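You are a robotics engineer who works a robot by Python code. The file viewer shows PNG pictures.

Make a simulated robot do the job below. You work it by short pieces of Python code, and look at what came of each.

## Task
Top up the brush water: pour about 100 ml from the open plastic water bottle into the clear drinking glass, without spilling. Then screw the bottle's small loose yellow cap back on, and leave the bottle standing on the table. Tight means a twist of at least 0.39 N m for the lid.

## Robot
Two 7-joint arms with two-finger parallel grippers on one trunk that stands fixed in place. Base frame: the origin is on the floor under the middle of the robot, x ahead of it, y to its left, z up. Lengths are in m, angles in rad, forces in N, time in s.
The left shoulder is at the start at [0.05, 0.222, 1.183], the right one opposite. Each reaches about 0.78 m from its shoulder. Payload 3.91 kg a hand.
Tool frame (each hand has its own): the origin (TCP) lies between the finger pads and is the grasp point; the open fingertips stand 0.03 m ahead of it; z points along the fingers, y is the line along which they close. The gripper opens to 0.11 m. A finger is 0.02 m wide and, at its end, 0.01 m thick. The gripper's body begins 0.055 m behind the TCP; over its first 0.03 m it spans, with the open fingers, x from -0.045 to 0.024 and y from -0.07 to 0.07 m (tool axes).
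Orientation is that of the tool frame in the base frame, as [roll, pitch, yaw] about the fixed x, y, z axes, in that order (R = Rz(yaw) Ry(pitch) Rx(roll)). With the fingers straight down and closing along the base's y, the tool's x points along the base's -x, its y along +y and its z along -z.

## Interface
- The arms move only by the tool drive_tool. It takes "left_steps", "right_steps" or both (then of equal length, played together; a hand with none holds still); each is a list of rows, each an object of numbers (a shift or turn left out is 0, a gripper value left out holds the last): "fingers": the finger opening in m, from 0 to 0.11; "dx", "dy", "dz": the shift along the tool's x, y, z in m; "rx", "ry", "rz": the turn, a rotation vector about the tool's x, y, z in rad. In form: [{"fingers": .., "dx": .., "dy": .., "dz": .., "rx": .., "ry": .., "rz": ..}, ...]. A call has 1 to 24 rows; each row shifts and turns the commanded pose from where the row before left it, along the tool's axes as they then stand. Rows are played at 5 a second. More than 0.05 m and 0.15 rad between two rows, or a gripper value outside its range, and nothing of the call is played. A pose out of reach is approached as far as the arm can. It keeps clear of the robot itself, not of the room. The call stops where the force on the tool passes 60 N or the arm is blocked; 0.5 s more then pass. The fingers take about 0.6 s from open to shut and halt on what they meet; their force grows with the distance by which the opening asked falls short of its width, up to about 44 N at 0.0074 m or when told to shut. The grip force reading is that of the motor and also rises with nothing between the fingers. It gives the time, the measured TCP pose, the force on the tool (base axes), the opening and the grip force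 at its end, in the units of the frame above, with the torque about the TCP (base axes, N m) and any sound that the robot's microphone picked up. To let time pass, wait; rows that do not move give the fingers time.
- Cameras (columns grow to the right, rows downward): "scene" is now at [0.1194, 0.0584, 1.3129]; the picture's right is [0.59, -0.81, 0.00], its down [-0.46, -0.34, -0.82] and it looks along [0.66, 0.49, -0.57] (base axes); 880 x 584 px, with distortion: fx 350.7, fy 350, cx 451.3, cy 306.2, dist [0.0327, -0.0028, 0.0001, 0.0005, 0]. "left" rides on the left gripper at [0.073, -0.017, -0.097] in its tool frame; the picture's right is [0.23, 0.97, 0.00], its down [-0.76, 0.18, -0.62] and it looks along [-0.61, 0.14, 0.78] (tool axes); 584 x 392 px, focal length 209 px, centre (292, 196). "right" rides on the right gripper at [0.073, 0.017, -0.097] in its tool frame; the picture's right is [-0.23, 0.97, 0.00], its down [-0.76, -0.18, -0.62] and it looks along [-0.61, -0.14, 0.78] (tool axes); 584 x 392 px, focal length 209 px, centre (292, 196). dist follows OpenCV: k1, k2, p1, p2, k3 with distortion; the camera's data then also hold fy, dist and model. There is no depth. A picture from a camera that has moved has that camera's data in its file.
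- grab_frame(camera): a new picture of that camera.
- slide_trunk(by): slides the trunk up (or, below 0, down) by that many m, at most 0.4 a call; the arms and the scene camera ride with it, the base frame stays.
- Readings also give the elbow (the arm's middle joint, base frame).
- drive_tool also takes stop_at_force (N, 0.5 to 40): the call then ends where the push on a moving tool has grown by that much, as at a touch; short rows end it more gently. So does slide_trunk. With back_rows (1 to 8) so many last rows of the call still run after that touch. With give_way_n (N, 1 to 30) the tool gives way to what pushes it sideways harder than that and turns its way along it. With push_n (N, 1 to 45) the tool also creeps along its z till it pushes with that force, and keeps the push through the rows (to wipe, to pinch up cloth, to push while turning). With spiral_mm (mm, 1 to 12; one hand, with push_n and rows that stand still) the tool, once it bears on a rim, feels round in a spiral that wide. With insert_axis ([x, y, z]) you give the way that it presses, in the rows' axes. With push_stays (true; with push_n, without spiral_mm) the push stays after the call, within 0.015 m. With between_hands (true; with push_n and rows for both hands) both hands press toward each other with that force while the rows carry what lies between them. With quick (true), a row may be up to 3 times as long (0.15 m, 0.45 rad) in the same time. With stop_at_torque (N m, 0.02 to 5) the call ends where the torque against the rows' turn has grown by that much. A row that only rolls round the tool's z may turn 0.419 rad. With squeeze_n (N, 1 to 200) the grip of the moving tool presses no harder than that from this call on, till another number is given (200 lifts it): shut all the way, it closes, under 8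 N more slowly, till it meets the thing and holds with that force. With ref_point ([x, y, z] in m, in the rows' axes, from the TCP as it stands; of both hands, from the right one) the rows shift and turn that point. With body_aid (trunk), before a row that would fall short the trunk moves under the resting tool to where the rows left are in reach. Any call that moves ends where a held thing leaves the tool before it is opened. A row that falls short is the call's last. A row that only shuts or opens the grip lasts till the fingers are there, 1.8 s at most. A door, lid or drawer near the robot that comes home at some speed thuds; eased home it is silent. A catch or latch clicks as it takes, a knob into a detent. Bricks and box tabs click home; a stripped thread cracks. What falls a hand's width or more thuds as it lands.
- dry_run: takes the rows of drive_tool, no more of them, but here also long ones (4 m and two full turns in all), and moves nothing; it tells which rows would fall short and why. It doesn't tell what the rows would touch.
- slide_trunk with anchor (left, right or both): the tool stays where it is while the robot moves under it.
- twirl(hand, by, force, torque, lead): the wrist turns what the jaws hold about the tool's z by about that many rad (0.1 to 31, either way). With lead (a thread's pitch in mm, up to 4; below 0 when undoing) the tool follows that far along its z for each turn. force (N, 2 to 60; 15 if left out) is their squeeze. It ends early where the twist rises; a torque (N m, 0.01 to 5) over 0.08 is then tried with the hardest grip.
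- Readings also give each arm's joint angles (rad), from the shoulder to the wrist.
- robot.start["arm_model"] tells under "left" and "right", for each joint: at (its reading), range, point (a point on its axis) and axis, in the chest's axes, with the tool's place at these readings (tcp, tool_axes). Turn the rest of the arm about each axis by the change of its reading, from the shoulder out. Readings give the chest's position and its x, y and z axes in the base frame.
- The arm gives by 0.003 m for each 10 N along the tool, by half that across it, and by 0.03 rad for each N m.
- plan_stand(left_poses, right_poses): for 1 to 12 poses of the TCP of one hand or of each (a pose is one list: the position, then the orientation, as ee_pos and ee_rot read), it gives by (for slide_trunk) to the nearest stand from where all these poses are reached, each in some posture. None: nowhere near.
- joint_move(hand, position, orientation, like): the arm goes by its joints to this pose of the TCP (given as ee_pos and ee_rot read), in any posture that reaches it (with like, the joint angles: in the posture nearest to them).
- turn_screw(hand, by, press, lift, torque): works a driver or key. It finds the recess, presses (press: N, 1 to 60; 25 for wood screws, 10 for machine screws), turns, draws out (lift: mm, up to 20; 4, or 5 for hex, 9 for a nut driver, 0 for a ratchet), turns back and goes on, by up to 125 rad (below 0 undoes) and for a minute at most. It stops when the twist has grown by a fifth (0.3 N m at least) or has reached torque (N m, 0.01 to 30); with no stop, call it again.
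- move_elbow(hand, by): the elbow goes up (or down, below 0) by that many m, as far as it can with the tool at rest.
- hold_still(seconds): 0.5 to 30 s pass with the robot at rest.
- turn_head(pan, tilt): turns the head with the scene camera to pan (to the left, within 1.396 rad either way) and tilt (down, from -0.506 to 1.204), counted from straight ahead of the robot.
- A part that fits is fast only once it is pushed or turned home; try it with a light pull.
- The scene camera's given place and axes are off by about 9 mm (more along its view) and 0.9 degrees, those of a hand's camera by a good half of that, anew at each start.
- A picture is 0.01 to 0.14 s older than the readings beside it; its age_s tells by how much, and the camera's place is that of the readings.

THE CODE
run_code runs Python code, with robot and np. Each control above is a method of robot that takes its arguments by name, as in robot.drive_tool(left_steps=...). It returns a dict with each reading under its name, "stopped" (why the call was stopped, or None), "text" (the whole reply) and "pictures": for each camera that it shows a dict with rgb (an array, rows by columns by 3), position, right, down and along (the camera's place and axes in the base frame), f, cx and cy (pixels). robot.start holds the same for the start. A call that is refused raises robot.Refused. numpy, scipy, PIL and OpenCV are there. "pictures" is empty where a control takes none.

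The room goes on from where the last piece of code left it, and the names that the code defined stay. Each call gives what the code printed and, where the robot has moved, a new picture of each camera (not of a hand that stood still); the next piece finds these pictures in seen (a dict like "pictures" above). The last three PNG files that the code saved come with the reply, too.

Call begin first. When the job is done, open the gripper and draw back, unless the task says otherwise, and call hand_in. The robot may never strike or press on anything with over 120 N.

Request:
begin()

```text
The code runs in /workdir/runs/start0.
t: 0.0
left_ee_pos: [0.2279, 0.3335, 1.1709]
left_ee_rot: [-3.141, 0.001, -3.141]
left_wrist_force: [-0.2, 0.1, -1.0]
left_wrist_torque: [0.0, 0.01, -0.01]
left_grip_width: 0.1102
left_grip_force: 0.0
left_joint angles: [0.578, 2.183, -0.082, 2.299, 2.325, -1.614, 0.538]
left_elbow: [-0.0264, 0.4675, 1.3342]
right_ee_pos: [0.3416, 0.0193, 1.1891]
right_ee_rot: [3.139, 0.0, -3.141]
right_wrist_force: [-0.4, 0.1, 0.6]
right_wrist_torque: [0.0, 0.02, 0.0]
right_grip_width: 0.1103
right_grip_force: 0.1
right_joint angles: [2.039, 0.202, -1.428, 1.658, -1.087, 1.747, -1.607]
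right_elbow: [0.312, -0.2585, 1.32]
trunk travel left (down, up): [-0.425, 0.057]
chest position: [0.0009, 0.001, 1.1823]
chest axes: [[1.0, 0.0004, 0.0], [-0.0004, 1.0, 0.0], [0.0, 0.0, 1.0]]
head pan, tilt: [0.634, 0.611]
at 0 s; pictures: scene, right, left
```

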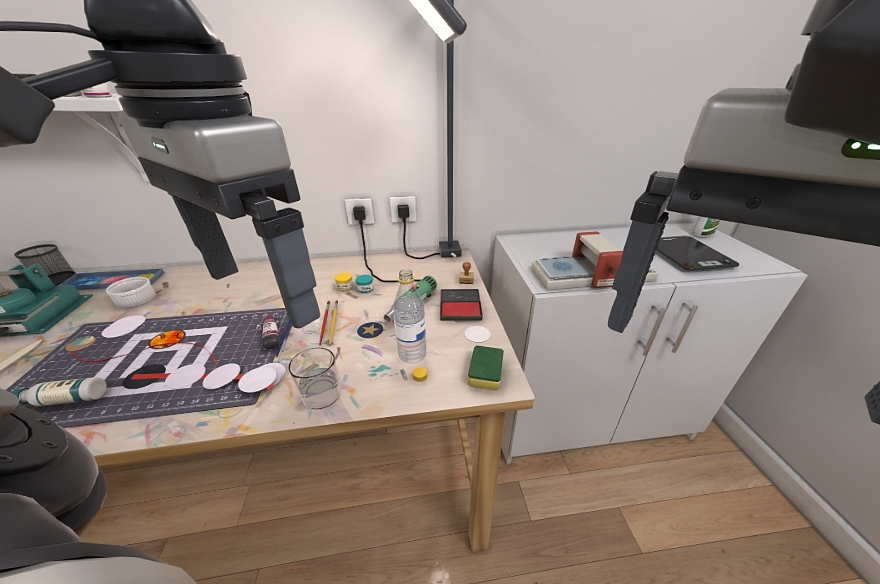

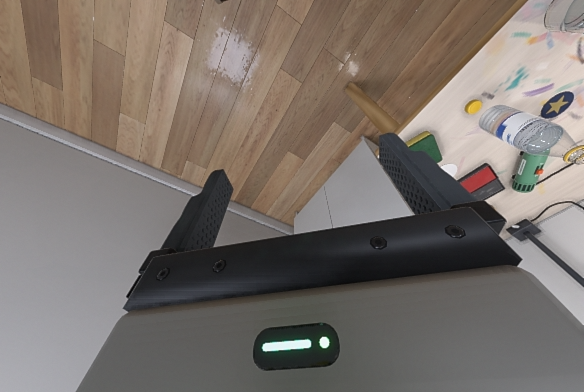

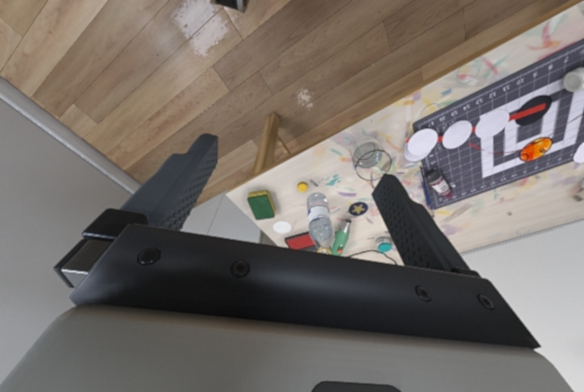

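```python
import json, cv2
from PIL import Image
s=robot.start
for k,v in s.items():
    if k not in('pictures','text'): print(k, v)
for c,p in s['pictures'].items():
    print(c,{k:v for k,v in p.items() if k!='rgb'})
def crop(p,box,name,z=4):
    im=Image.fromarray(p['rgb'] if isinstance(p,dict) else p).crop(box)
    im=im.resize((int(im.width*z),int(im.height*z)),Image.BICUBIC); im.save(name)
crop(s['pictures']['scene'],(270,240,530,430),'a.png',4)
```

```text
stopped None
t 0.0
left_ee_pos [0.2279, 0.3335, 1.1709]
left_ee_rot [-3.141, 0.001, -3.141]
left_wrist_force [-0.2, 0.1, -1.0]
left_wrist_torque [0.0, 0.01, -0.01]
left_grip_width 0.1102
left_grip_force 0.0
left_joint angles [0.578, 2.183, -0.082, 2.299, 2.325, -1.614, 0.538]
left_elbow [-0.0264, 0.4675, 1.3342]
right_ee_pos [0.3416, 0.0193, 1.1891]
right_ee_rot [3.139, 0.0, -3.141]
right_wrist_force [-0.4, 0.1, 0.6]
right_wrist_torque [0.0, 0.02, 0.0]
right_grip_width 0.1103
right_grip_force 0.1
right_joint angles [2.039, 0.202, -1.428, 1.658, -1.087, 1.747, -1.607]
right_elbow [0.312, -0.2585, 1.32]
trunk travel left (down, up) [-0.425, 0.057]
chest position [0.0009, 0.001, 1.1823]
chest axes [[1.0, 0.0004, 0.0], [-0.0004, 1.0, 0.0], [0.0, 0.0, 1.0]]
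head pan, tilt [0.634, 0.611]
arm_model {'left': {'at': [0.57823, 2.18271, -0.08168, 2.29912, 2.32408, -1.61408, 0.53721], 'range': [[-1.15192, 2.96706], [-0.40143, 2.56563], [-2.56563, 2.56563], [0.03491, 2.51327], [-2.86234, 2.86234], [-2.00713, 2.00713], [-3.00197, 3.00197]], 'point': [[0.05, 0.1578, 0.0], [0.05, 0.2222, 0.0], [0.022, 0.2953, 0.0429], [-0.026, 0.4668, 0.1529], [0.0601, 0.4326, 0.1707], [0.2283, 0.3328, 0.1795], [0.2284, 0.3328, 0.1245]], 'axis': [[0.0, -1.0, 0.0], [0.8374, 0.0, 0.5466], [0.314, -0.8186, -0.481], [0.3777, 0.5725, -0.7277], [-0.859, 0.51, -0.0446], [-0.5104, -0.8599, -0.0015], [-0.002, -0.0005, 1.0]], 'slides': [False, False, False, False, False, False, False], 'tcp': [0.2287, 0.3329, -0.0105], 'tool_axes': [[-1.0, -0.0016, -0.002], [-0.0016, 1.0, 0.0005], [0.002, 0.0005, -1.0]]}, 'right': {'at': [2.0382, 0.20193, -1.42855, 1.65806, -1.08664, 1.74725, -1.60832], 'range': [[-1.15192, 2.96706], [-0.40143, 2.56563], [-2.56563, 2.56563], [0.03491, 2.51327], [-2.86234, 2.86234], [-2.00713, 2.00713], [-3.00197, 3.00197]], 'point': [[0.05, -0.1578, 0.0], [0.05, -0.2222, 0.0], [0.1281, -0.2401, 0.0394], [0.3126, -0.2625, 0.1357], [0.3336, -0.1742, 0.1611], [0.3407, 0.0184, 0.1957], [0.3408, 0.0185, 0.1407]], 'axis': [[0.0, -1.0, 0.0], [0.4506, 0.0, -0.8927], [0.8746, -0.2005, 0.4414], [-0.4714, -0.1389, 0.8709], [0.0366, 0.9836, 0.1767], [-0.9993, 0.0373, -0.0005], [0.0005, 0.0011, -1.0]], 'slides': [False, False, False, False, False, False, False], 'tcp': [0.3408, 0.0187, 0.0057], 'tool_axes': [[-1.0, -0.0001, -0.0005], [-0.0001, 1.0, 0.0011], [0.0005, 0.0011, -1.0]]}}
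scene {'position': array([0.1194, 0.0584, 1.3129]), 'right': array([ 0.5929, -0.8052,  0.    ]), 'down': array([-0.4623, -0.3404, -0.8188]), 'along': array([ 0.6593,  0.4855, -0.5741]), 'f': 350.7, 'cx': 451.3, 'cy': 306.2, 'fy': 350.0, 'dist': array([ 0.0327, -0.0028,  0.0001,  0.0005,  0.    ]), 'model': 'radial', 'age_s': 0.086}
right {'position': array([0.2674, 0.0374, 1.2846]), 'right': array([2.264e-01, 9.741e-01, 7.000e-04]), 'down': array([ 0.7625, -0.1777,  0.6221]), 'along': array([ 0.6061, -0.1403, -0.7829]), 'f': 209.3, 'cx': 292.0, 'cy': 196.0, 'age_s': 0.103}
left {'position': array([0.1549, 0.3165, 1.27  ]), 'right': array([-2.294e-01,  9.733e-01,  3.000e-04]), 'down': array([0.7597, 0.179 , 0.6252]), 'along': array([ 0.6085,  0.1436, -0.7805]), 'f': 209.3, 'cx': 292.0, 'cy': 196.0, 'age_s': 0.11}
at 0 s; pictures: a.png
```

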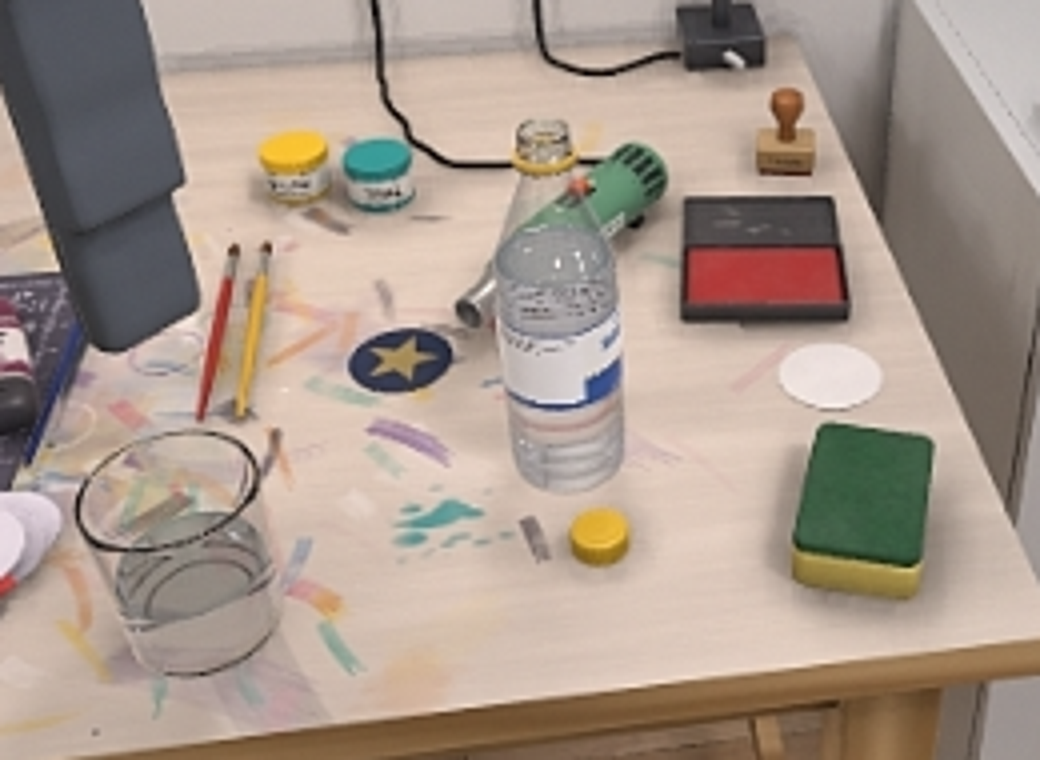

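```python
from scipy.spatial.transform import Rotation as Ro
np.set_printoptions(precision=4,suppress=True)
def ray(p,u,v):
    fy=p.get('fy',p['f'])
    if 'dist' in p and p['dist'] is not None:
        K=np.array([[p['f'],0,p['cx']],[0,fy,p['cy']],[0,0,1.]])
        x,y=cv2.undistortPoints(np.array([[[u,v]]],float),K,np.array(p['dist'],float))[0,0]
    else: x,y=(u-p['cx'])/p['f'],(v-p['cy'])/fy
    d=np.array(p['right'])*x+np.array(p['down'])*y+np.array(p['along'])
    return np.array(p['position']),d/np.linalg.norm(d)
def proj(p,X):
    X=np.atleast_2d(X)-p['position']
    c=np.stack([X@p['right'],X@p['down'],X@p['along']],1)
    x,y=c[:,0]/c[:,2],c[:,1]/c[:,2]
    if 'dist' in p and p['dist'] is not None:
        k1,k2,p1,p2,k3=p['dist']; r2=x*x+y*y; g=1+k1*r2+k2*r2**2+k3*r2**3
        x,y=x*g+2*p1*x*y+p2*(r2+2*x*x), y*g+p1*(r2+2*y*y)+2*p2*x*y
    return np.stack([p['cx']+p['f']*x,p['cy']+p.get('fy',p['f'])*y],1)
def tri(obs):
    A=np.zeros((3,3));b=np.zeros(3)
    for p,u,v in obs:
        o,d=ray(p,u,v);M=np.eye(3)-np.outer(d,d);A+=M;b+=M@o
    X=np.linalg.solve(A,b)
    return X,[ (proj(p,X)[0]-[u,v]).round(1) for p,u,v in obs]
def onz(p,u,v,z):
    o,d=ray(p,u,v);return o+d*(z-o[2])/d[2]
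P0=s['pictures'];S,L,R=P0['scene'],P0['left'],P0['right']
print('cap',tri([(S,420,372),(L,302,186),(R,474,106)]))
print('star',tri([(S,370,330),(L,358,209),(R,557,104)]))
print('white disc',tri([(S,477.5,334),(L,282,227.5)]))
print('bottle top',tri([(S,406,273),(R,580,155)]))
print('glass rim',tri([(S,312,362.5),(L,374,162)]))
print('corner',tri([(S,534,400),(L,227,192)]))
crop(L,(220,120,460,280),'a.png',4);crop(R,(400,0,584,250),'b.png',4)
```

```text
cap (array([0.5064, 0.4287, 0.764 ]), [array([-0.9,  1.7]), array([-0.5,  0.2]), array([1. , 1.2])])
star (array([0.5537, 0.6329, 0.7546]), [array([-0. ,  0.3]), array([-0.4, -1.7]), array([2.1, 2. ])])
white disc (array([0.7094, 0.4103, 0.7494]), [array([ 0.2, -0.5]), array([ 0. , -0.4])])
bottle top (array([0.533 , 0.4663, 0.9788]), [array([1.2, 3.3]), array([5.9, 1.7])])
glass rim (array([0.3499, 0.5571, 0.8426]), [array([-1.3,  1.3]), array([-0.6,  1.4])])
corner (array([0.6054, 0.2072, 0.7378]), [array([-0.6,  1.3]), array([-0.2,  0.9])])
at 0 s; pictures: a.png, b.png
```

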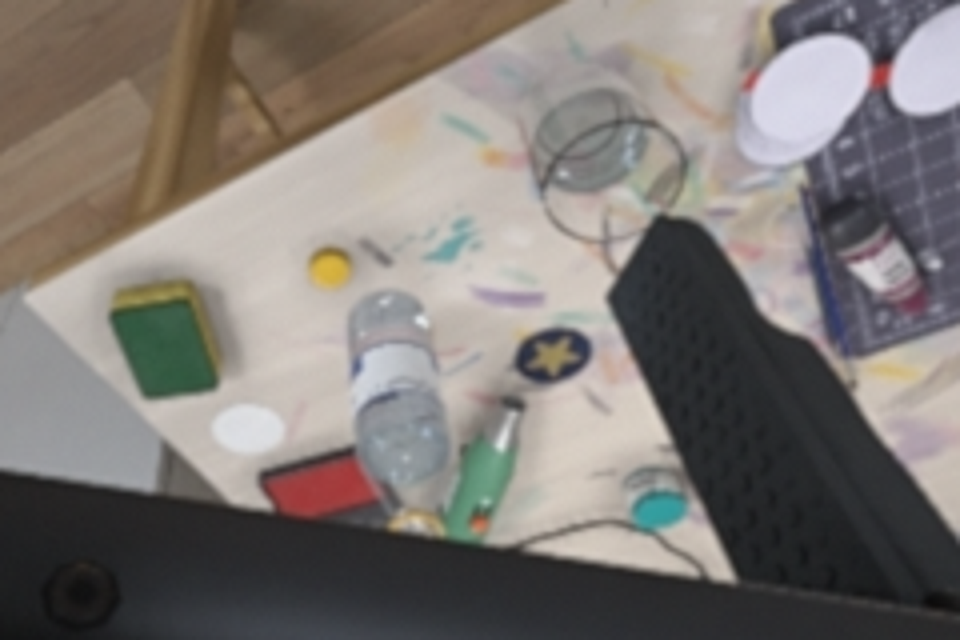

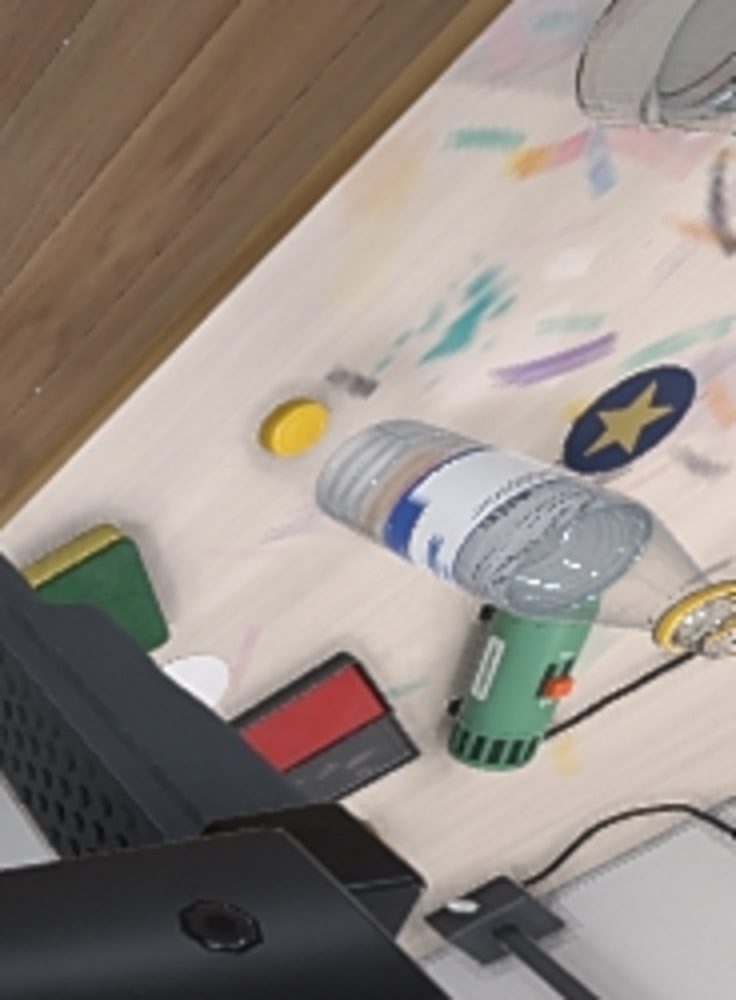

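```python
from scipy.optimize import least_squares
AM=s['arm_model']; ST={'r':s}
def upd(r):
    ST['r']={**ST['r'],**r}; return r
def pose(h):
    r=ST['r']; return np.array(r[h+'_ee_pos'],float),Ro.from_euler('xyz',r[h+'_ee_rot']).as_matrix()
def eul(Rm): return Ro.from_matrix(Rm).as_euler('xyz').tolist()
def fk(h,q,cz=None,pts=False):
    m=AM[h]; Rm=np.eye(3); t=np.zeros(3); P=[]
    if cz is None: cz=ST['r']['chest position'][2]
    for i in range(7):
        a=np.array(m['axis'][i]);a=a/np.linalg.norm(a);p=np.array(m['point'][i])
        P.append(Rm@p+t+[0,0,cz])
        Ri=Ro.from_rotvec(a*(q[i]-m['at'][i])).as_matrix()
        t=t+Rm@(p-Ri@p);Rm=Rm@Ri
    T=Rm@np.array(m['tcp'])+t+[0,0,cz]; RR=Rm@np.array(m['tool_axes']).T
    return (T,RR,np.array(P)) if pts else (T,RR)
def ik(h,p,Rm,q0,cz=None,w=0.002):
    rg=np.array(AM[h]['range']);q0=np.clip(q0,rg[:,0]+.021,rg[:,1]-.021)
    def f(q):
        T,RR=fk(h,q,cz);return np.r_[T-p,0.2*Ro.from_matrix(RR@Rm.T).as_rotvec(),w*(q-q0)]
    r=least_squares(f,q0,bounds=(rg[:,0]+.02,rg[:,1]-.02));return r.x,np.linalg.norm(r.fun[:6])
def side(az,pitch=0,roll=0):
    # tool z along azimuth az (deg), pitched down by pitch; tool x up; then rolled about z
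    a,b=np.radians([az,pitch]);z=np.array([np.cos(a)*np.cos(b),np.sin(a)*np.cos(b),-np.sin(b)])
    y=np.array([np.sin(a),-np.cos(a),0]);x=np.cross(y,z)
    return np.stack([x,y,z],1)@Ro.from_rotvec([0,0,np.radians(roll)]).as_matrix()
def rows_to(p0,R0,p1,R1,step=0.03,rstep=0.1,n=None,ease=False):
    rv=Ro.from_matrix(R0.T@R1).as_rotvec()
    if n is None: n=max(1,int(np.ceil(max(np.linalg.norm(p1-p0)/step,np.linalg.norm(rv)/rstep))))
    ts=np.linspace(0,1,n+1)
    if ease: ts=0.5-0.5*np.cos(np.pi*ts)
    return rows_path([(p0+(p1-p0)*t,R0@Ro.from_rotvec(rv*t).as_matrix()) for t in ts])
def rows_path(ps):
    out=[]
    for (pa,Ra),(pb,Rb) in zip(ps[:-1],ps[1:]):
        d=Ra.T@(pb-pa);r=Ro.from_matrix(Ra.T@Rb).as_rotvec()
        out.append(dict(zip(['dx','dy','dz','rx','ry','rz'],map(float,np.r_[d,r]))))
    return out
def brief(r,h):
    print('t',r.get('t'),'stop',r.get('stopped'),h,r[h+'_ee_pos'],r[h+'_ee_rot'],'F',r[h+'_wrist_force'],'T',r[h+'_wrist_torque'],'w',r[h+'_grip_width'],r[h+'_grip_force'],'q',r[h+'_joint angles'],'el',r[h+'_elbow'],'cz',r['chest position'][2])
def go(h,p,Rm=None,step=0.03,rstep=0.1,n=None,ease=False,quiet=False,**kw):
    p0,R0=pose(h)
    if Rm is None: Rm=R0
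    rows=rows_to(p0,R0,np.array(p,float),Rm,step,rstep,n,ease)
    for i in range(0,len(rows),24):
        r=upd(robot.drive_tool(**{h+'_steps':rows[i:i+24]},**kw))
        if r['stopped']: break
    if not quiet: brief(ST['r'],h)
    return r
for u,v in[(534,400),(400,417),(250,437),(110,455),(470,252)]: print(onz(S,u,v,0.75))
print('bottle base',onz(S,412.5,355,0.75),'glass base',onz(S,321,396,0.75),'sponge',onz(S,468,385,0.75),onz(S,499,389,0.75))
T,RR,P=fk('left',s['left_joint angles'],pts=True);print(T,P)
print(np.linalg.norm(P[3]-P[1]),np.linalg.norm(P[5]-P[3]))
for xy in[(0.535,0.475),(0.50,0.40),(0.52,0.37),(0.55,0.33),(0.57,0.30),(0.45,0.45)]:
    az=np.degrees(np.arctan2(xy[1]+.222,xy[0]-.05))
    print(xy,az,np.hypot(xy[1]+.222,xy[0]-.05),robot.plan_stand(right_poses=[[*xy,0.84,*eul(side(az))]])['text'][:200])
```

```text
[0.5989 0.2045 0.75  ]
[0.4082 0.3935 0.75  ]
[0.2178 0.5829 0.75  ]
[0.0629 0.7411 0.75  ]
[1.0786 0.6815 0.75  ]
bottle base [0.5524 0.4896 0.75  ] glass base [0.3512 0.5589 0.75  ] sponge [0.5527 0.3337 0.75  ] [0.582  0.2755 0.75  ]
[0.2286 0.3328 1.1718] [[ 0.05    0.1578  1.1823]
 [ 0.05    0.2222  1.1823]
 [ 0.022   0.2953  1.2252]
 [-0.026   0.4668  1.3353]
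 [ 0.0601  0.4326  1.353 ]
 [ 0.2284  0.3329  1.3618]
 [ 0.2284  0.3328  1.3068]]
0.29830114093604976 0.2886729125990297
solution.py:74: UserWarning: Gimbal lock detected. Setting third angle to zero since it is not possible to uniquely determine all angles.
(0.535, 0.475) 55.168285953899066 0.8491372091717568 by: None
(0.5, 0.4) 54.11528962856677 0.7677134882233084 by: None
(0.52, 0.37) 51.553274241058595 0.7558862348263792 by: None
(0.55, 0.33) 47.82980759288716 0.7447845325998654 by: None
(0.57, 0.3) 45.10997257035168 0.7368066232058449 by: -0.3
(0.45, 0.45) 59.23728046576109 0.782038362230396 by: None
at 0 s; pictures: scene
```

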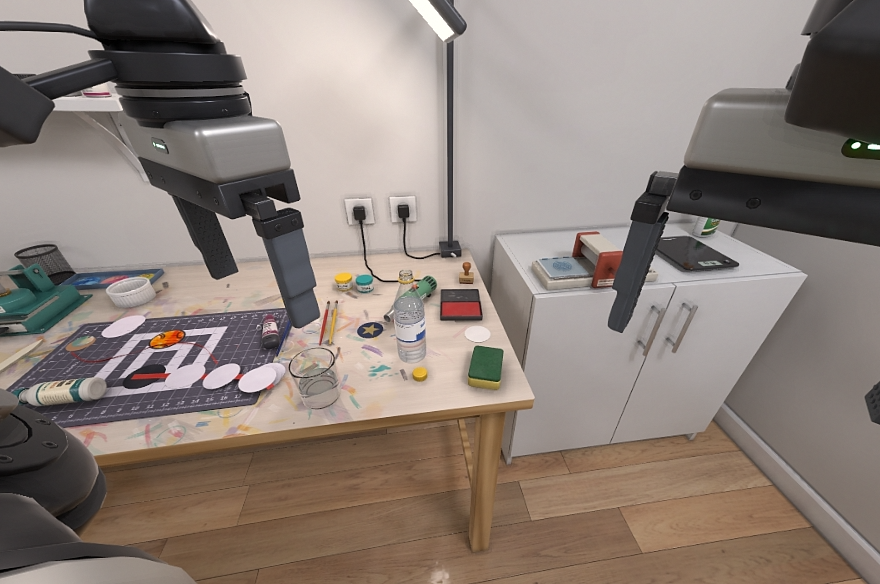

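```python
import warnings; warnings.filterwarnings('ignore')
rng=np.random.default_rng(0)
def sols(h,p,Rm,cz,n=30):
    rg=np.array(AM[h]['range']);out=[]
    for i in range(n):
        q,e=ik(h,np.array(p),Rm,rng.uniform(rg[:,0],rg[:,1]),cz,w=1e-4)
        if e<2e-3:
            P=fk(h,q,cz,True)[2]; out.append((np.min(np.minimum(q-rg[:,0],rg[:,1]-q)),q,P[3]))
    out.sort(key=lambda a:-a[0]);return out
for cz in (1.1,1.0):
  for p,Rm in [((0.545,0.483,0.85),side(30)),((0.43,0.48,0.91),side(45,0,-80))]:
    print(cz,p)
    for m,q,el in sols('left',p,Rm,cz)[:7]: print('  ',round(m,2),q.round(2),el.round(2))
print(side(45,0,-80))
```

```text
1.1 (0.545, 0.483, 0.85)
   0.96 [ 0.11  0.72 -0.21  1.55 -0.9  -0.67 -1.5 ] [0.09 0.42 0.88]
   0.96 [ 0.13  0.77 -0.28  1.55 -0.88 -0.71 -1.45] [0.1  0.43 0.89]
   0.93 [ 0.76  1.13 -1.35  1.55 -0.66 -1.08 -0.97] [0.15 0.48 1.  ]
   0.72 [ 0.11  0.32  0.23  1.55 -0.81 -0.34 -2.08] [0.1  0.32 0.82]
   0.41 [0.14 0.23 0.31 1.55 2.45 0.28 0.84] [0.11 0.3  0.82]
   0.26 [ 1.22  1.12 -1.97  1.55  2.61  1.19  2.35] [0.19 0.48 1.04]
   0.24 [ 1.27  1.1  -2.05  1.55  2.62  1.21  2.38] [0.19 0.48 1.05]
1.1 (0.43, 0.48, 0.91)
   0.45 [-0.05  1.21 -0.45  2.07 -0.6  -1.43  0.06] [0.06 0.5  0.99]
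   0.45 [ 0.65  1.38 -1.28  2.07 -0.48 -1.56  0.28] [0.1  0.51 1.04]
   0.45 [ 0.65  1.38 -1.28  2.07 -0.48 -1.56  0.28] [0.1  0.51 1.04]
   0.45 [-0.13  0.21  0.31  2.07  2.37  0.72  2.3 ] [0.03 0.29 0.81]
   0.45 [-0.14  0.22  0.31  2.07  2.37  0.72  2.31] [0.03 0.29 0.81]
   0.42 [ 0.96  1.39 -1.63  2.07 -0.44 -1.58  0.33] [0.11 0.51 1.06]
   0.39 [ 1.37  1.36 -2.08  2.07 -0.39 -1.62  0.41] [0.12 0.51 1.08]
1.0 (0.545, 0.483, 0.85)
   0.73 [ 0.22  1.01 -0.32  1.78 -0.5  -0.87 -1.65] [0.1  0.47 0.84]
   0.73 [ 0.22  1.01 -0.32  1.78 -0.5  -0.88 -1.64] [0.1  0.47 0.84]
   0.73 [ 0.25  1.05 -0.38  1.78 -0.5  -0.9  -1.59] [0.11 0.48 0.85]
   0.73 [ 0.85  1.29 -1.22  1.78 -0.44 -1.05 -1.23] [0.13 0.5  0.94]
   0.73 [ 1.03  1.3  -1.43  1.78 -0.43 -1.07 -1.18] [0.14 0.5  0.95]
   0.73 [ 1.05  1.3  -1.46  1.78 -0.42 -1.07 -1.17] [0.14 0.5  0.95]
   0.68 [ 1.41  1.29 -1.89  1.78 -0.39 -1.11 -1.07] [0.15 0.5  0.98]
1.0 (0.43, 0.48, 0.91)
   0.27 [ 0.03  0.33  0.34  2.25 -0.48 -1.01 -1.15] [0.08 0.32 0.72]
   0.27 [-0.11  0.8   0.16  2.25 -0.47 -1.24 -0.65] [0.05 0.44 0.79]
   0.27 [-0.1   1.4  -0.17  2.25 -0.31 -1.48 -0.07] [0.06 0.52 0.94]
   0.27 [ 0.28  1.51 -0.61  2.25 -0.27 -1.52  0.04] [0.07 0.52 0.98]
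   0.27 [ 1.54  1.53 -1.9   2.25 -0.24 -1.53  0.1 ] [0.08 0.52 0.99]
   0.27 [ 1.48  1.53 -1.84  2.25 -0.24 -1.53  0.1 ] [0.08 0.52 0.99]
   0.26 [ 1.94  1.52 -2.31  2.25 -0.23 -1.54  0.12] [0.08 0.52 1.  ]
[[-0.6964  0.1228  0.7071]
 [ 0.6964 -0.1228  0.7071]
 [ 0.1736  0.9848  0.    ]]
at 0 s; pictures: none, as the robot has not moved
```

```python
q,e=ik('left',np.array([0.40,0.42,1.12]),side(32,10),np.array([0.5,1.2,-0.9,1.9,-0.5,-1.2,-1.2]));print(q,e)
r=upd(robot.joint_move(hand='left',position=[0.40,0.42,1.12],orientation=eul(side(32,10)),like=q.tolist()));brief(r,'left')
r=upd(robot.slide_trunk(by=-0.12));brief(r,'left');print(r['text'])
```

```text
[ 0.5915  1.7211 -0.7902  2.4933  0.0588 -1.3651 -1.3853] 0.007277668765031517
Traceback (most recent call last):
  File "code5", line 3, in <module>
    r=upd(robot.joint_move(hand='left',position=[0.40,0.42,1.12],orientation=eul(side(32,10)),like=q.tolist()));brief(r,'left')
          ~~~~~~~~~~~~~~~~^^^^^^^^^^^^^^^^^^^^^^^^^^^^^^^^^^^^^^^^^^^^^^^^^^^^^^^^^^^^^^^^^^^^^^^^^^^^^^^^^^^^
Refused: it found no way there; nothing moved
at 0 s; pictures: scene
```

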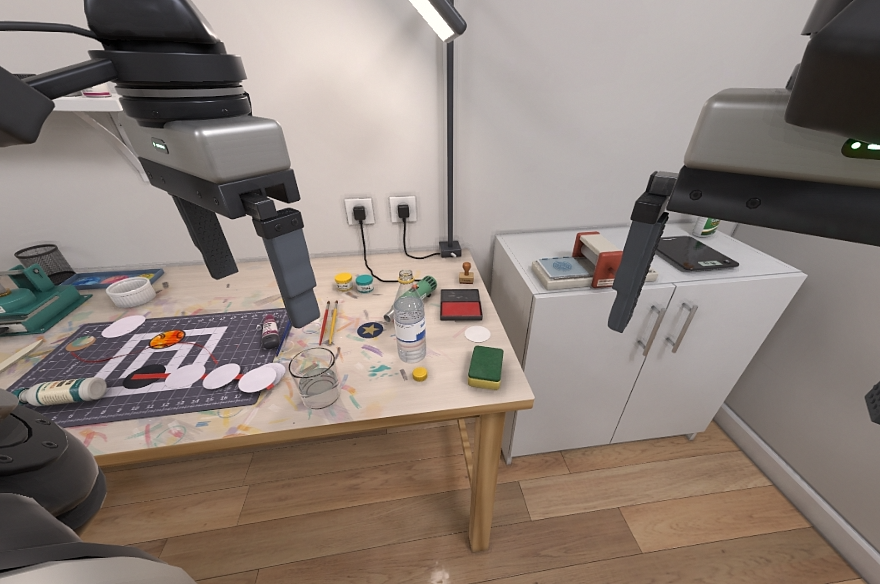

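```python
p=np.array([0.47,0.46,1.10]);Rm=side(30,20)
q,e=ik('left',p,Rm,np.array([0.5,1.2,-0.9,1.9,-0.5,-1.2,-1.2]));print(q,e)
q0=np.array(ST['r']['left_joint angles'])
for t in np.linspace(0,1,9): 
    T,RR=fk('left',q0+(q-q0)*t);print(T,RR[:,2])
r=upd(robot.joint_move(hand='left',position=p.tolist(),orientation=eul(Rm),like=q.tolist()));brief(r,'left')
```

```text
[ 0.6648  1.5771 -0.7329  2.1869  0.322  -1.1438 -1.6685] 4.604368521639243e-05
[0.2286 0.3328 1.1718] [ 0.0012 -0.0002 -1.    ]
[0.2641 0.3676 1.1557] [ 0.1273  0.094  -0.9874]
[0.2982 0.3998 1.1417] [ 0.2443  0.191  -0.9507]
[0.3307 0.428  1.1298] [ 0.353   0.2845 -0.8913]
[0.3618 0.4507 1.1201] [ 0.4547  0.3678 -0.8111]
[0.3914 0.4664 1.1125] [ 0.5512  0.4341 -0.7125]
[0.4196 0.4739 1.1068] [ 0.6436  0.4768 -0.5987]
[0.446  0.472  1.1028] [ 0.7317  0.4902 -0.4736]
[0.47 0.46 1.1 ] [ 0.8138  0.4699 -0.3418]
t 3.0 stop None left [0.4699, 0.4605, 1.0987] [3.14, -1.224, 0.526] F [0.0, 0.2, 0.0] T [0.02, 0.03, -0.01] w 0.1102 0.0 q [0.559, 1.578, -0.635, 2.187, 0.312, -1.14, -1.66] el [0.068, 0.5188, 1.1836] cz 1.1838
at 3 s; pictures: scene, left
```

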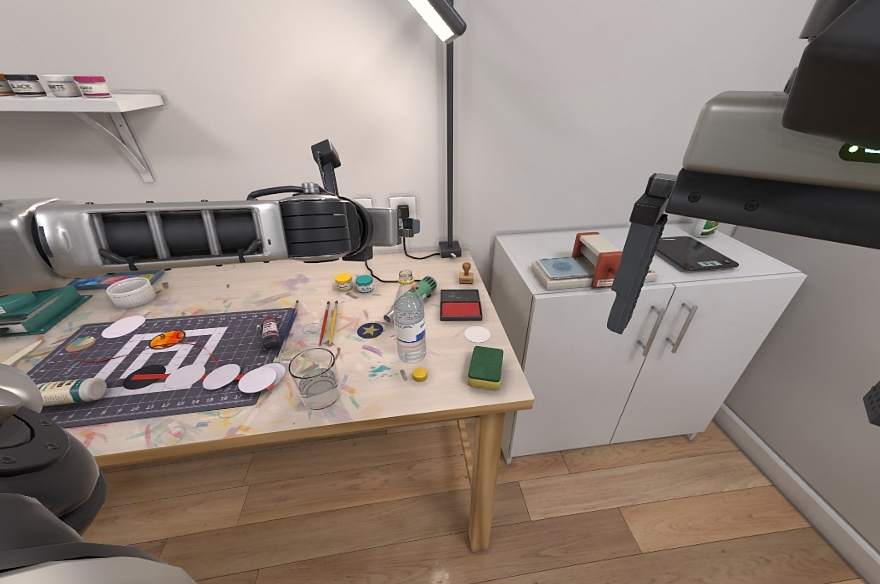

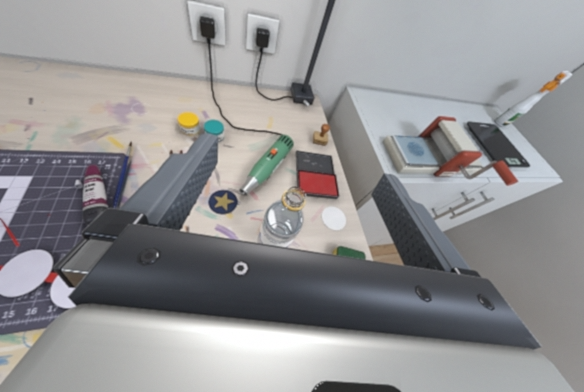

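```python
V={'S0':S,'L0':L,'R0':R,'L1':seen['left'],'S1':seen['scene']}
r=upd(robot.slide_trunk(by=-0.30,anchor='left'));brief(r,'left');print(r['text'])
g=robot.grab_frame(camera='scene');V['S2']=g['pictures']['scene'];print({k:v for k,v in V['S2'].items() if k!='rgb'})
print(proj(V['S2'],[[0.35,0.557,0.8],[0.54,0.48,0.86]]))
crop(V['S2'],(270,130,470,330),'a.png',5)
```

```text
t 8.0 stop None left [0.4698, 0.4605, 1.0991] [-3.141, -1.224, 0.525] F [0.4, -0.2, 0.2] T [-0.03, -0.01, 0.03] w 0.1102 0.0 q [1.625, 1.004, -0.532, 1.716, 0.607, -1.808, -2.615] el [0.2181, 0.4697, 0.9113] cz 0.8839
t: 8.0
left_ee_pos: [0.4698, 0.4605, 1.0991]
left_ee_rot: [-3.141, -1.224, 0.525]
left_wrist_force: [0.4, -0.2, 0.2]
left_wrist_torque: [-0.03, -0.01, 0.03]
left_grip_width: 0.1102
left_grip_force: 0.0
left_joint angles: [1.625, 1.004, -0.532, 1.716, 0.607, -1.808, -2.615]
left_elbow: [0.2181, 0.4697, 0.9113]
right_ee_pos: [0.3412, 0.0173, 0.889]
right_ee_rot: [3.139, 0.0, -3.141]
right_wrist_force: [0.4, 0.5, 1.0]
right_wrist_torque: [0.0, -0.03, -0.03]
right_grip_width: 0.1103
right_grip_force: 0.0
right_joint angles: [2.037, 0.202, -1.429, 1.662, -1.087, 1.745, -1.607]
right_elbow: [0.3138, -0.262, 1.0184]
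trunk travel left (down, up): [-0.125, 0.357]
chest position: [-0.0003, -0.0002, 0.8839]
chest axes: [[1.0, 0.0, -0.0001], [0.0, 1.0, 0.0], [0.0001, 0.0, 1.0]]
head pan, tilt: [0.634, 0.611]
{'position': array([0.1195, 0.0584, 1.0148]), 'right': array([ 0.5926, -0.8055, -0.0001]), 'down': array([-0.4625, -0.3402, -0.8187]), 'along': array([ 0.6595,  0.4852, -0.5742]), 'f': 350.7, 'cx': 451.3, 'cy': 306.2, 'fy': 350.0, 'dist': array([ 0.0327, -0.0028,  0.0001,  0.0005,  0.    ]), 'model': 'radial', 'age_s': 0.099}
[[270.0652 237.6836]
 [395.5091 176.0647]]
at 8 s; pictures: scene, right, a.png
```

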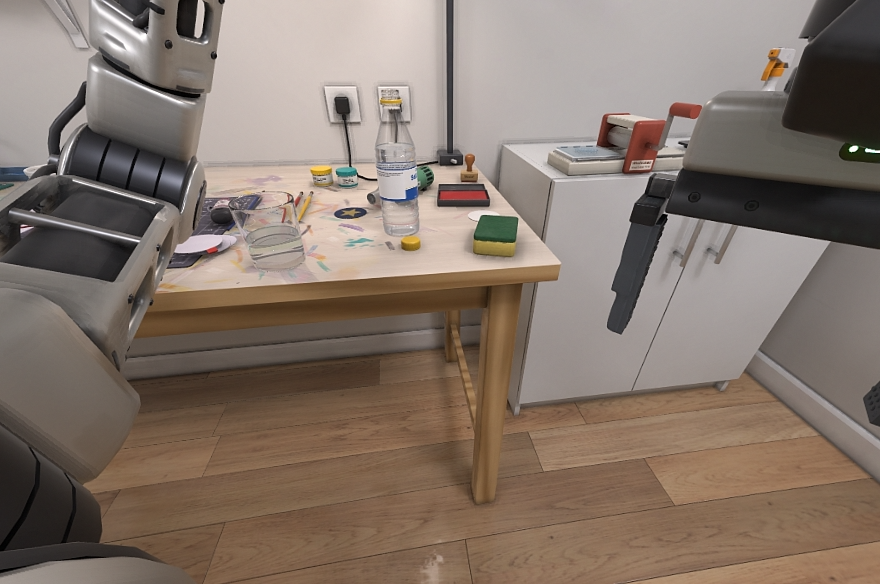

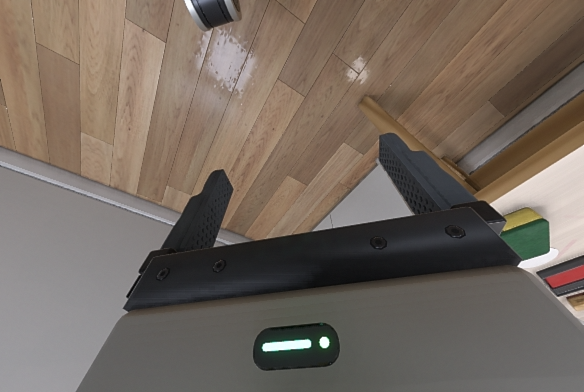

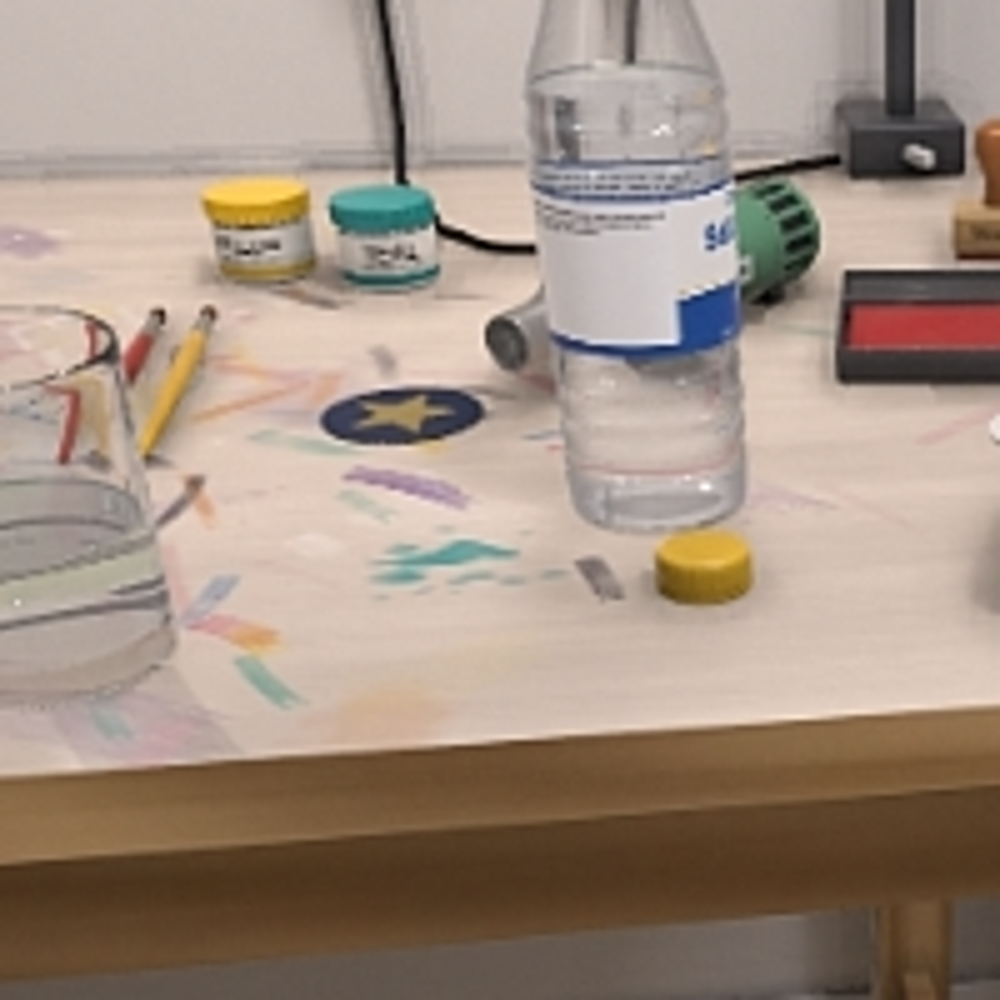

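```python
from PIL import ImageDraw
def zoom(p,box,name,z=6,curves=(),grid=10):
    im=Image.fromarray(p['rgb']).crop(box)
    im=im.resize((int(im.width*z),int(im.height*z)),Image.BICUBIC);d=ImageDraw.Draw(im)
    f=lambda u,v:((u+.5-box[0])*z,(v+.5-box[1])*z)
    if grid:
        for u in range(-(-box[0]//grid)*grid,box[2],grid):
            x=f(u,0)[0];d.line([x,0,x,8],fill='red');d.text((x+2,8),str(u),fill='red')
        for v in range(-(-box[1]//grid)*grid,box[3],grid):
            y=f(0,v)[1];d.line([0,y,8,y],fill='red');d.text((10,y-5),str(v),fill='red')
    for c in curves:
        for u,v in proj(p,c):
            x,y=f(u,v);d.ellipse([x-1,y-1,x+1,y+1],fill=(255,0,255))
    im.save(name)
def circ(c,r,n=40,Rm=np.eye(3)):
    a=np.linspace(0,2*np.pi,n,endpoint=False);return np.array(c)+np.stack([r*np.cos(a),r*np.sin(a),0*a],1)@Rm.T
zoom(V['S2'],(350,80,450,260),'a.png',6)
zoom(V['S2'],(215,175,325,285),'b.png',8)
zoom(V['L1'],(210,170,350,260),'c.png',7)
```

```text
at 8 s; pictures: a.png, b.png, c.png
```

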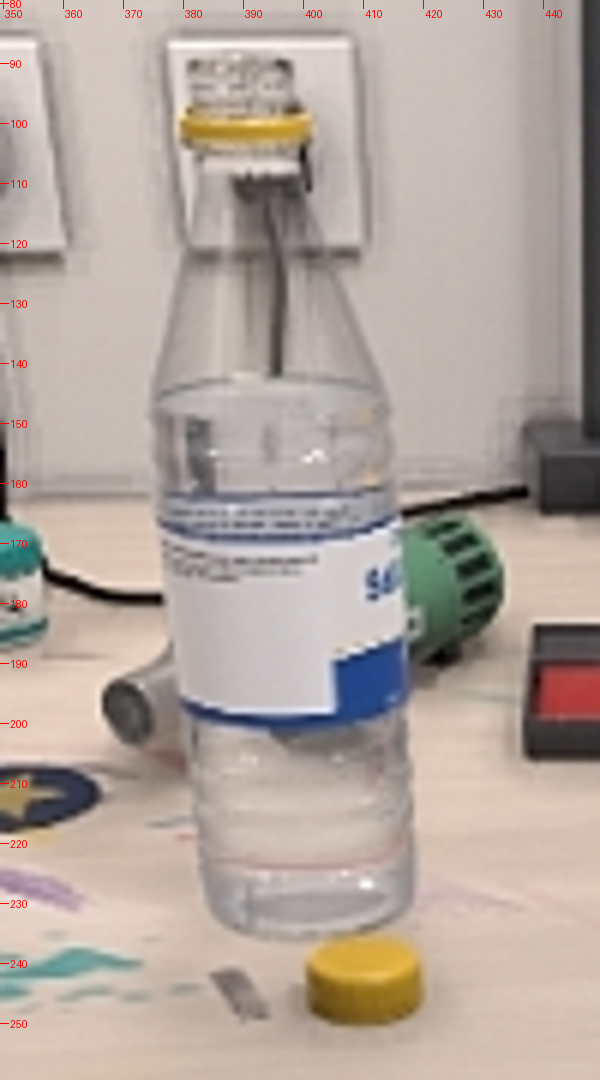

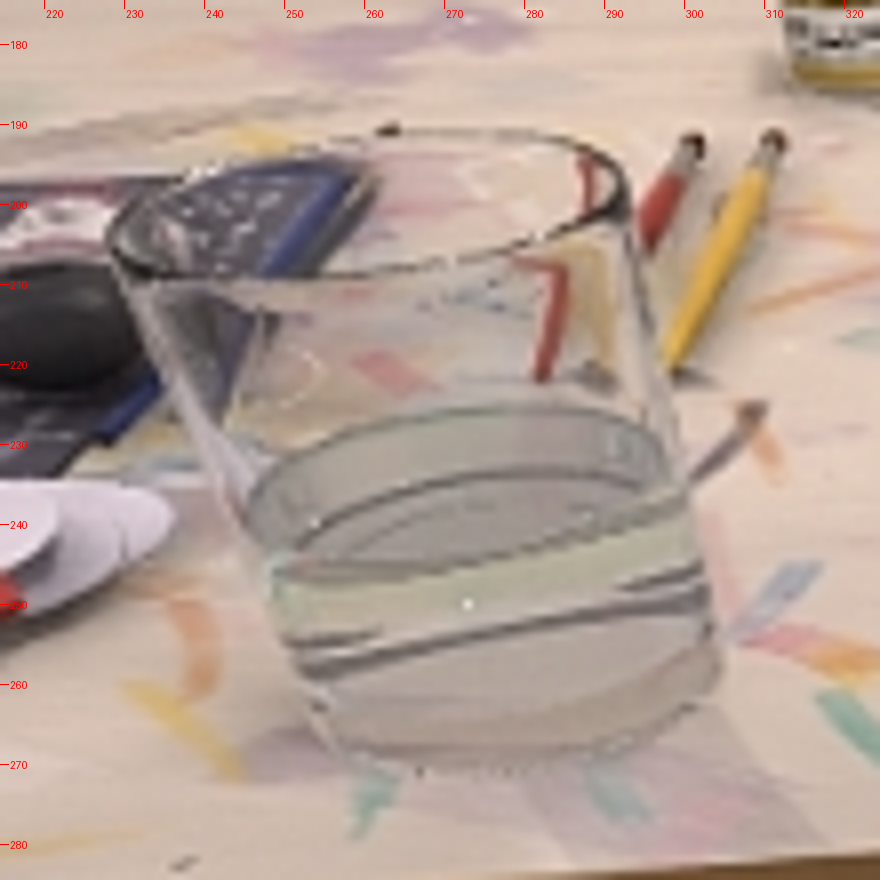

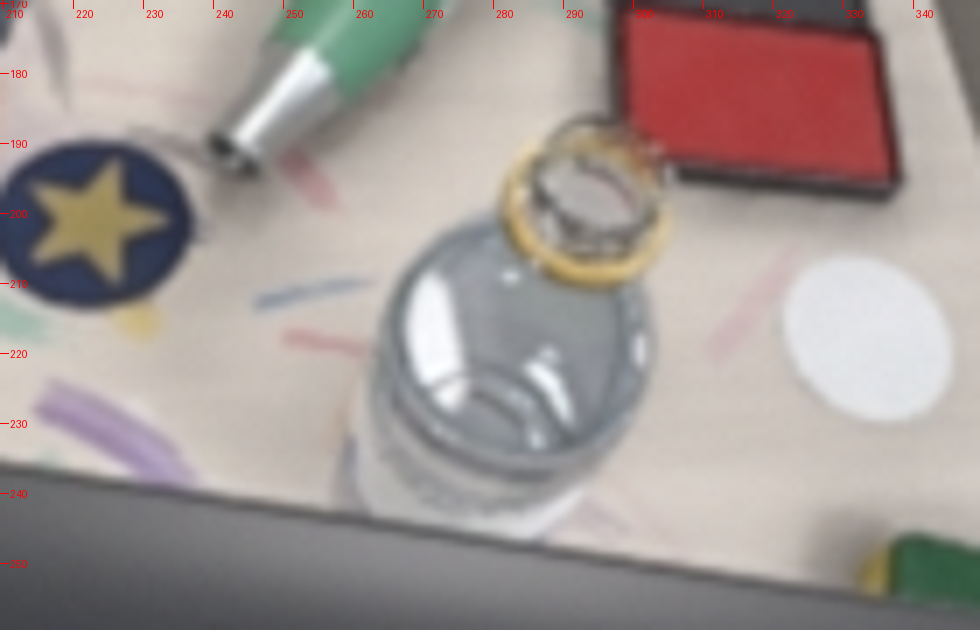

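```python
S2=V['S2'];L1=V['L1']
print('ring',tri([(S2,390.5,100.5),(L1,293.3,199.5),(S,405.8,278.7)]))
print('ring S only',tri([(S2,390.5,100.5),(S,405.8,278.7)]))
print('mouth',tri([(S2,389.5,90.2),(L1,295.5,194.5),(S,405.4,272.5)]))
print('star',tri([(S2,350.3,212.7),(L1,222.5,201.3),(S,370,329.5),(L,358,208.5),(R,557.3,104.5)]))
print('star L',tri([(L1,222.5,201.3),(L,358,208.5)]),'S',tri([(S2,350.3,212.7),(S,370,329.5)]))
print('cap top',tri([(S2,410.2,240.3),(S,419.5,372.3)]))
def fitcirc(obs,x0,fix={}):
    idx=[i for i in range(4) if i not in fix]
    def full(x):
        y=np.array(x0,float);y[idx]=x
        for k,v in fix.items(): y[k]=v
        return y
    def f(x):
        y=full(x);res=[]
        for p,pts in obs:
            c=proj(p,circ(y[:3],y[3],720))
            for q in pts:
                dd=np.linalg.norm(c-q,axis=1);i=dd.argmin();t=c[(i+1)%720]-c[i-1];t/=np.linalg.norm(t)
                e=q-c[i];res.append(e[0]*t[1]-e[1]*t[0])
        return res
    r=least_squares(f,np.array(x0,float)[idx],x_scale=0.001,diff_step=1e-4);return full(r.x),np.abs(r.fun).max().round(2)
rimS2=np.array([[228,205],[233,209],[245,209.5],[260,208.7],[275,206],[286,203],[292.5,199],[289,193.5],[280,191],[270,190.7],[250,193.3],[240,196],[232,200]])
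rimS0=np.array([[78,510],[95,540],[130,549],[180,540],[235,510],[261,470],[240,440],[195,430],[140,442],[98,472]])/4+[270,240]-.5
rimL0=np.array([[542,190],[560,228],[603,242],[685,165],[670,132],[635,119],[590,127],[555,155]])/4+[220,120]-.5
gl,e=fitcirc([(S2,rimS2),(S,rimS0),(L,rimL0)],[.35,.557,.843,.04]);print('rim',gl,e)
print(fitcirc([(S2,rimS2),(S,rimS0)],[.35,.557,.843,.04]))
wS2=np.array([[245.5,239],[250,233],[260,228.5],[270,226],[280,225],[290,226],[297,230],[299.5,235],[290,240],[275,244.5],[260,247],[250,246]])
print('water',fitcirc([(S2,wS2)],[*gl[:2],.78,.036],{0:gl[0]}))
bS2=np.array([[257,268.5],[267,271],[278,271],[290,268],[301,263],[304.5,258]])
print('base',fitcirc([(S2,bS2)],[*gl[:2],.75,.036],{0:gl[0],1:gl[1]}))
```

```text
ring (array([0.5454, 0.4794, 0.9648]), [array([ 1. , -0.5]), array([-3. ,  1.2]), array([ 1.2, -0.7])])
ring S only (array([0.5427, 0.4796, 0.9644]), [array([-0.4,  0. ]), array([ 0.3, -0. ])])
mouth (array([0.5457, 0.4797, 0.9777]), [array([ 1.1, -0.8]), array([-3.2,  1. ]), array([ 1.2, -0.4])])
star (array([0.5552, 0.632 , 0.7577]), [array([0.4, 1.7]), array([-2.1,  1.9]), array([ 0.5, -0.4]), array([-0.6, -0.3]), array([2.4, 2.5])])
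star L (array([0.565 , 0.639 , 0.7466]), [array([-0.9, -0.3]), array([-0.7, -0. ])]) S (array([0.5482, 0.6239, 0.7651]), [array([-0.3,  0. ]), array([ 0.3, -0. ])])
cap top (array([0.5001, 0.4207, 0.7784]), [array([-0.3,  0. ]), array([ 0.2, -0. ])])
rim [0.349  0.547  0.8575 0.0392] 1.22
(array([0.3484, 0.5443, 0.8585, 0.039 ]), np.float64(0.82))
water (array([0.349 , 0.5451, 0.807 , 0.036 ]), np.float64(1.2))
base (array([ 0.349 ,  0.547 , -1.6002,  4.9109]), np.float64(4.12))
at 8 s; pictures: none, as the robot has not moved
```

```python
r=upd(robot.slide_trunk(by=0.24,anchor='left'));brief(r,'left')
TP={'L0':(np.array(s['left_ee_pos']),Ro.from_euler('xyz',s['left_ee_rot']).as_matrix())}
def snap(cam,name):
    g=upd(robot.grab_frame(camera=cam));V[name]=g['pictures'][cam]
    if cam!='scene': TP[name]=pose(cam)
    return V[name]
for nm,p,Rm in[('L2',(0.40,0.50,0.99),side(80,40)),('L3',(0.34,0.58,0.97),side(10,50))]:
    q,e=ik('left',np.array(p),Rm,np.array(ST['r']['left_joint angles']));print(q,e)
    p0,R0=pose('left')
    print(robot.dry_run(left_steps=rows_to(p0,R0,np.array(p),Rm))['text'])
```

```text
t 12.1 stop None left [0.4713, 0.4606, 1.0993] [-3.141, -1.224, 0.525] F [0.0, -0.4, -0.4] T [-0.01, -0.01, -0.05] w 0.1102 0.1 q [0.674, 1.56, -0.508, 2.178, 0.517, -1.223, -1.864] el [0.0713, 0.5171, 1.1236] cz 1.1203
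[ 0.9585  1.3201 -0.9041  1.9942  0.6103 -1.9871 -1.3712] 0.00013777019141222383
every row is in reach
[ 0.0782  2.3451 -0.9738  1.8834  0.4744  0.2245 -1.4792] 8.555618605786087e-05
every row is in reach
at 12 s; pictures: scene, right
```

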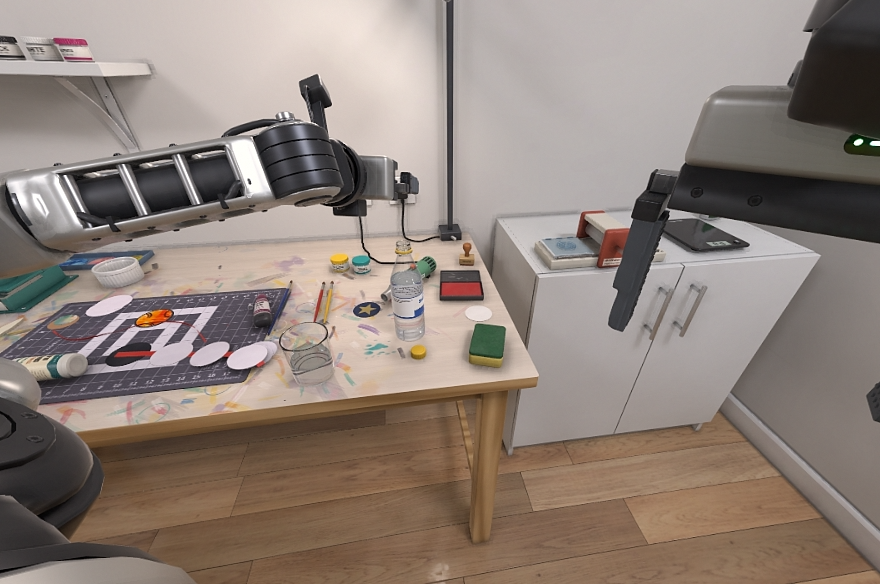

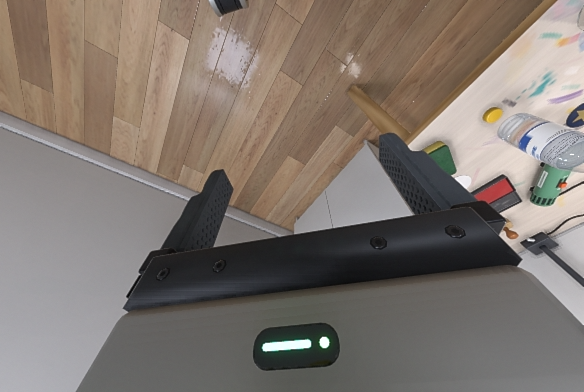

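```python
V['S3']=seen['scene'];V['R3']=seen['right'];TP['R3']=pose('right')
go('left',(0.36,0.50,0.99),side(65,40));snap('left','L2')
go('left',(0.30,0.56,0.96),side(5,45));snap('left','L3')
zoom(V['L2'],(0,0,584,300),'a.png',2.5,grid=20);zoom(V['L3'],(0,0,584,300),'b.png',2.5,grid=20)
```

```text
t 14.2 stop None left [0.3579, 0.4995, 0.9907] [-3.137, -0.867, 1.129] F [0.1, -0.4, -0.3] T [-0.06, 0.0, 0.02] w 0.1102 0.1 q [0.562, 1.676, -0.635, 2.26, 0.744, -1.644, -1.363] el [0.0527, 0.5175, 1.145] cz 1.1203
t 16.9 stop None left [0.2996, 0.5614, 0.9599] [3.14, -0.785, 0.088] F [-0.2, 0.4, -0.3] T [0.02, 0.03, 0.01] w 0.1102 0.0 q [0.384, 2.313, -1.23, 2.011, 0.614, 0.218, -1.874] el [-0.0151, 0.454, 1.2999] cz 1.1239
at 17 s; pictures: scene, left, a.png, b.png
```

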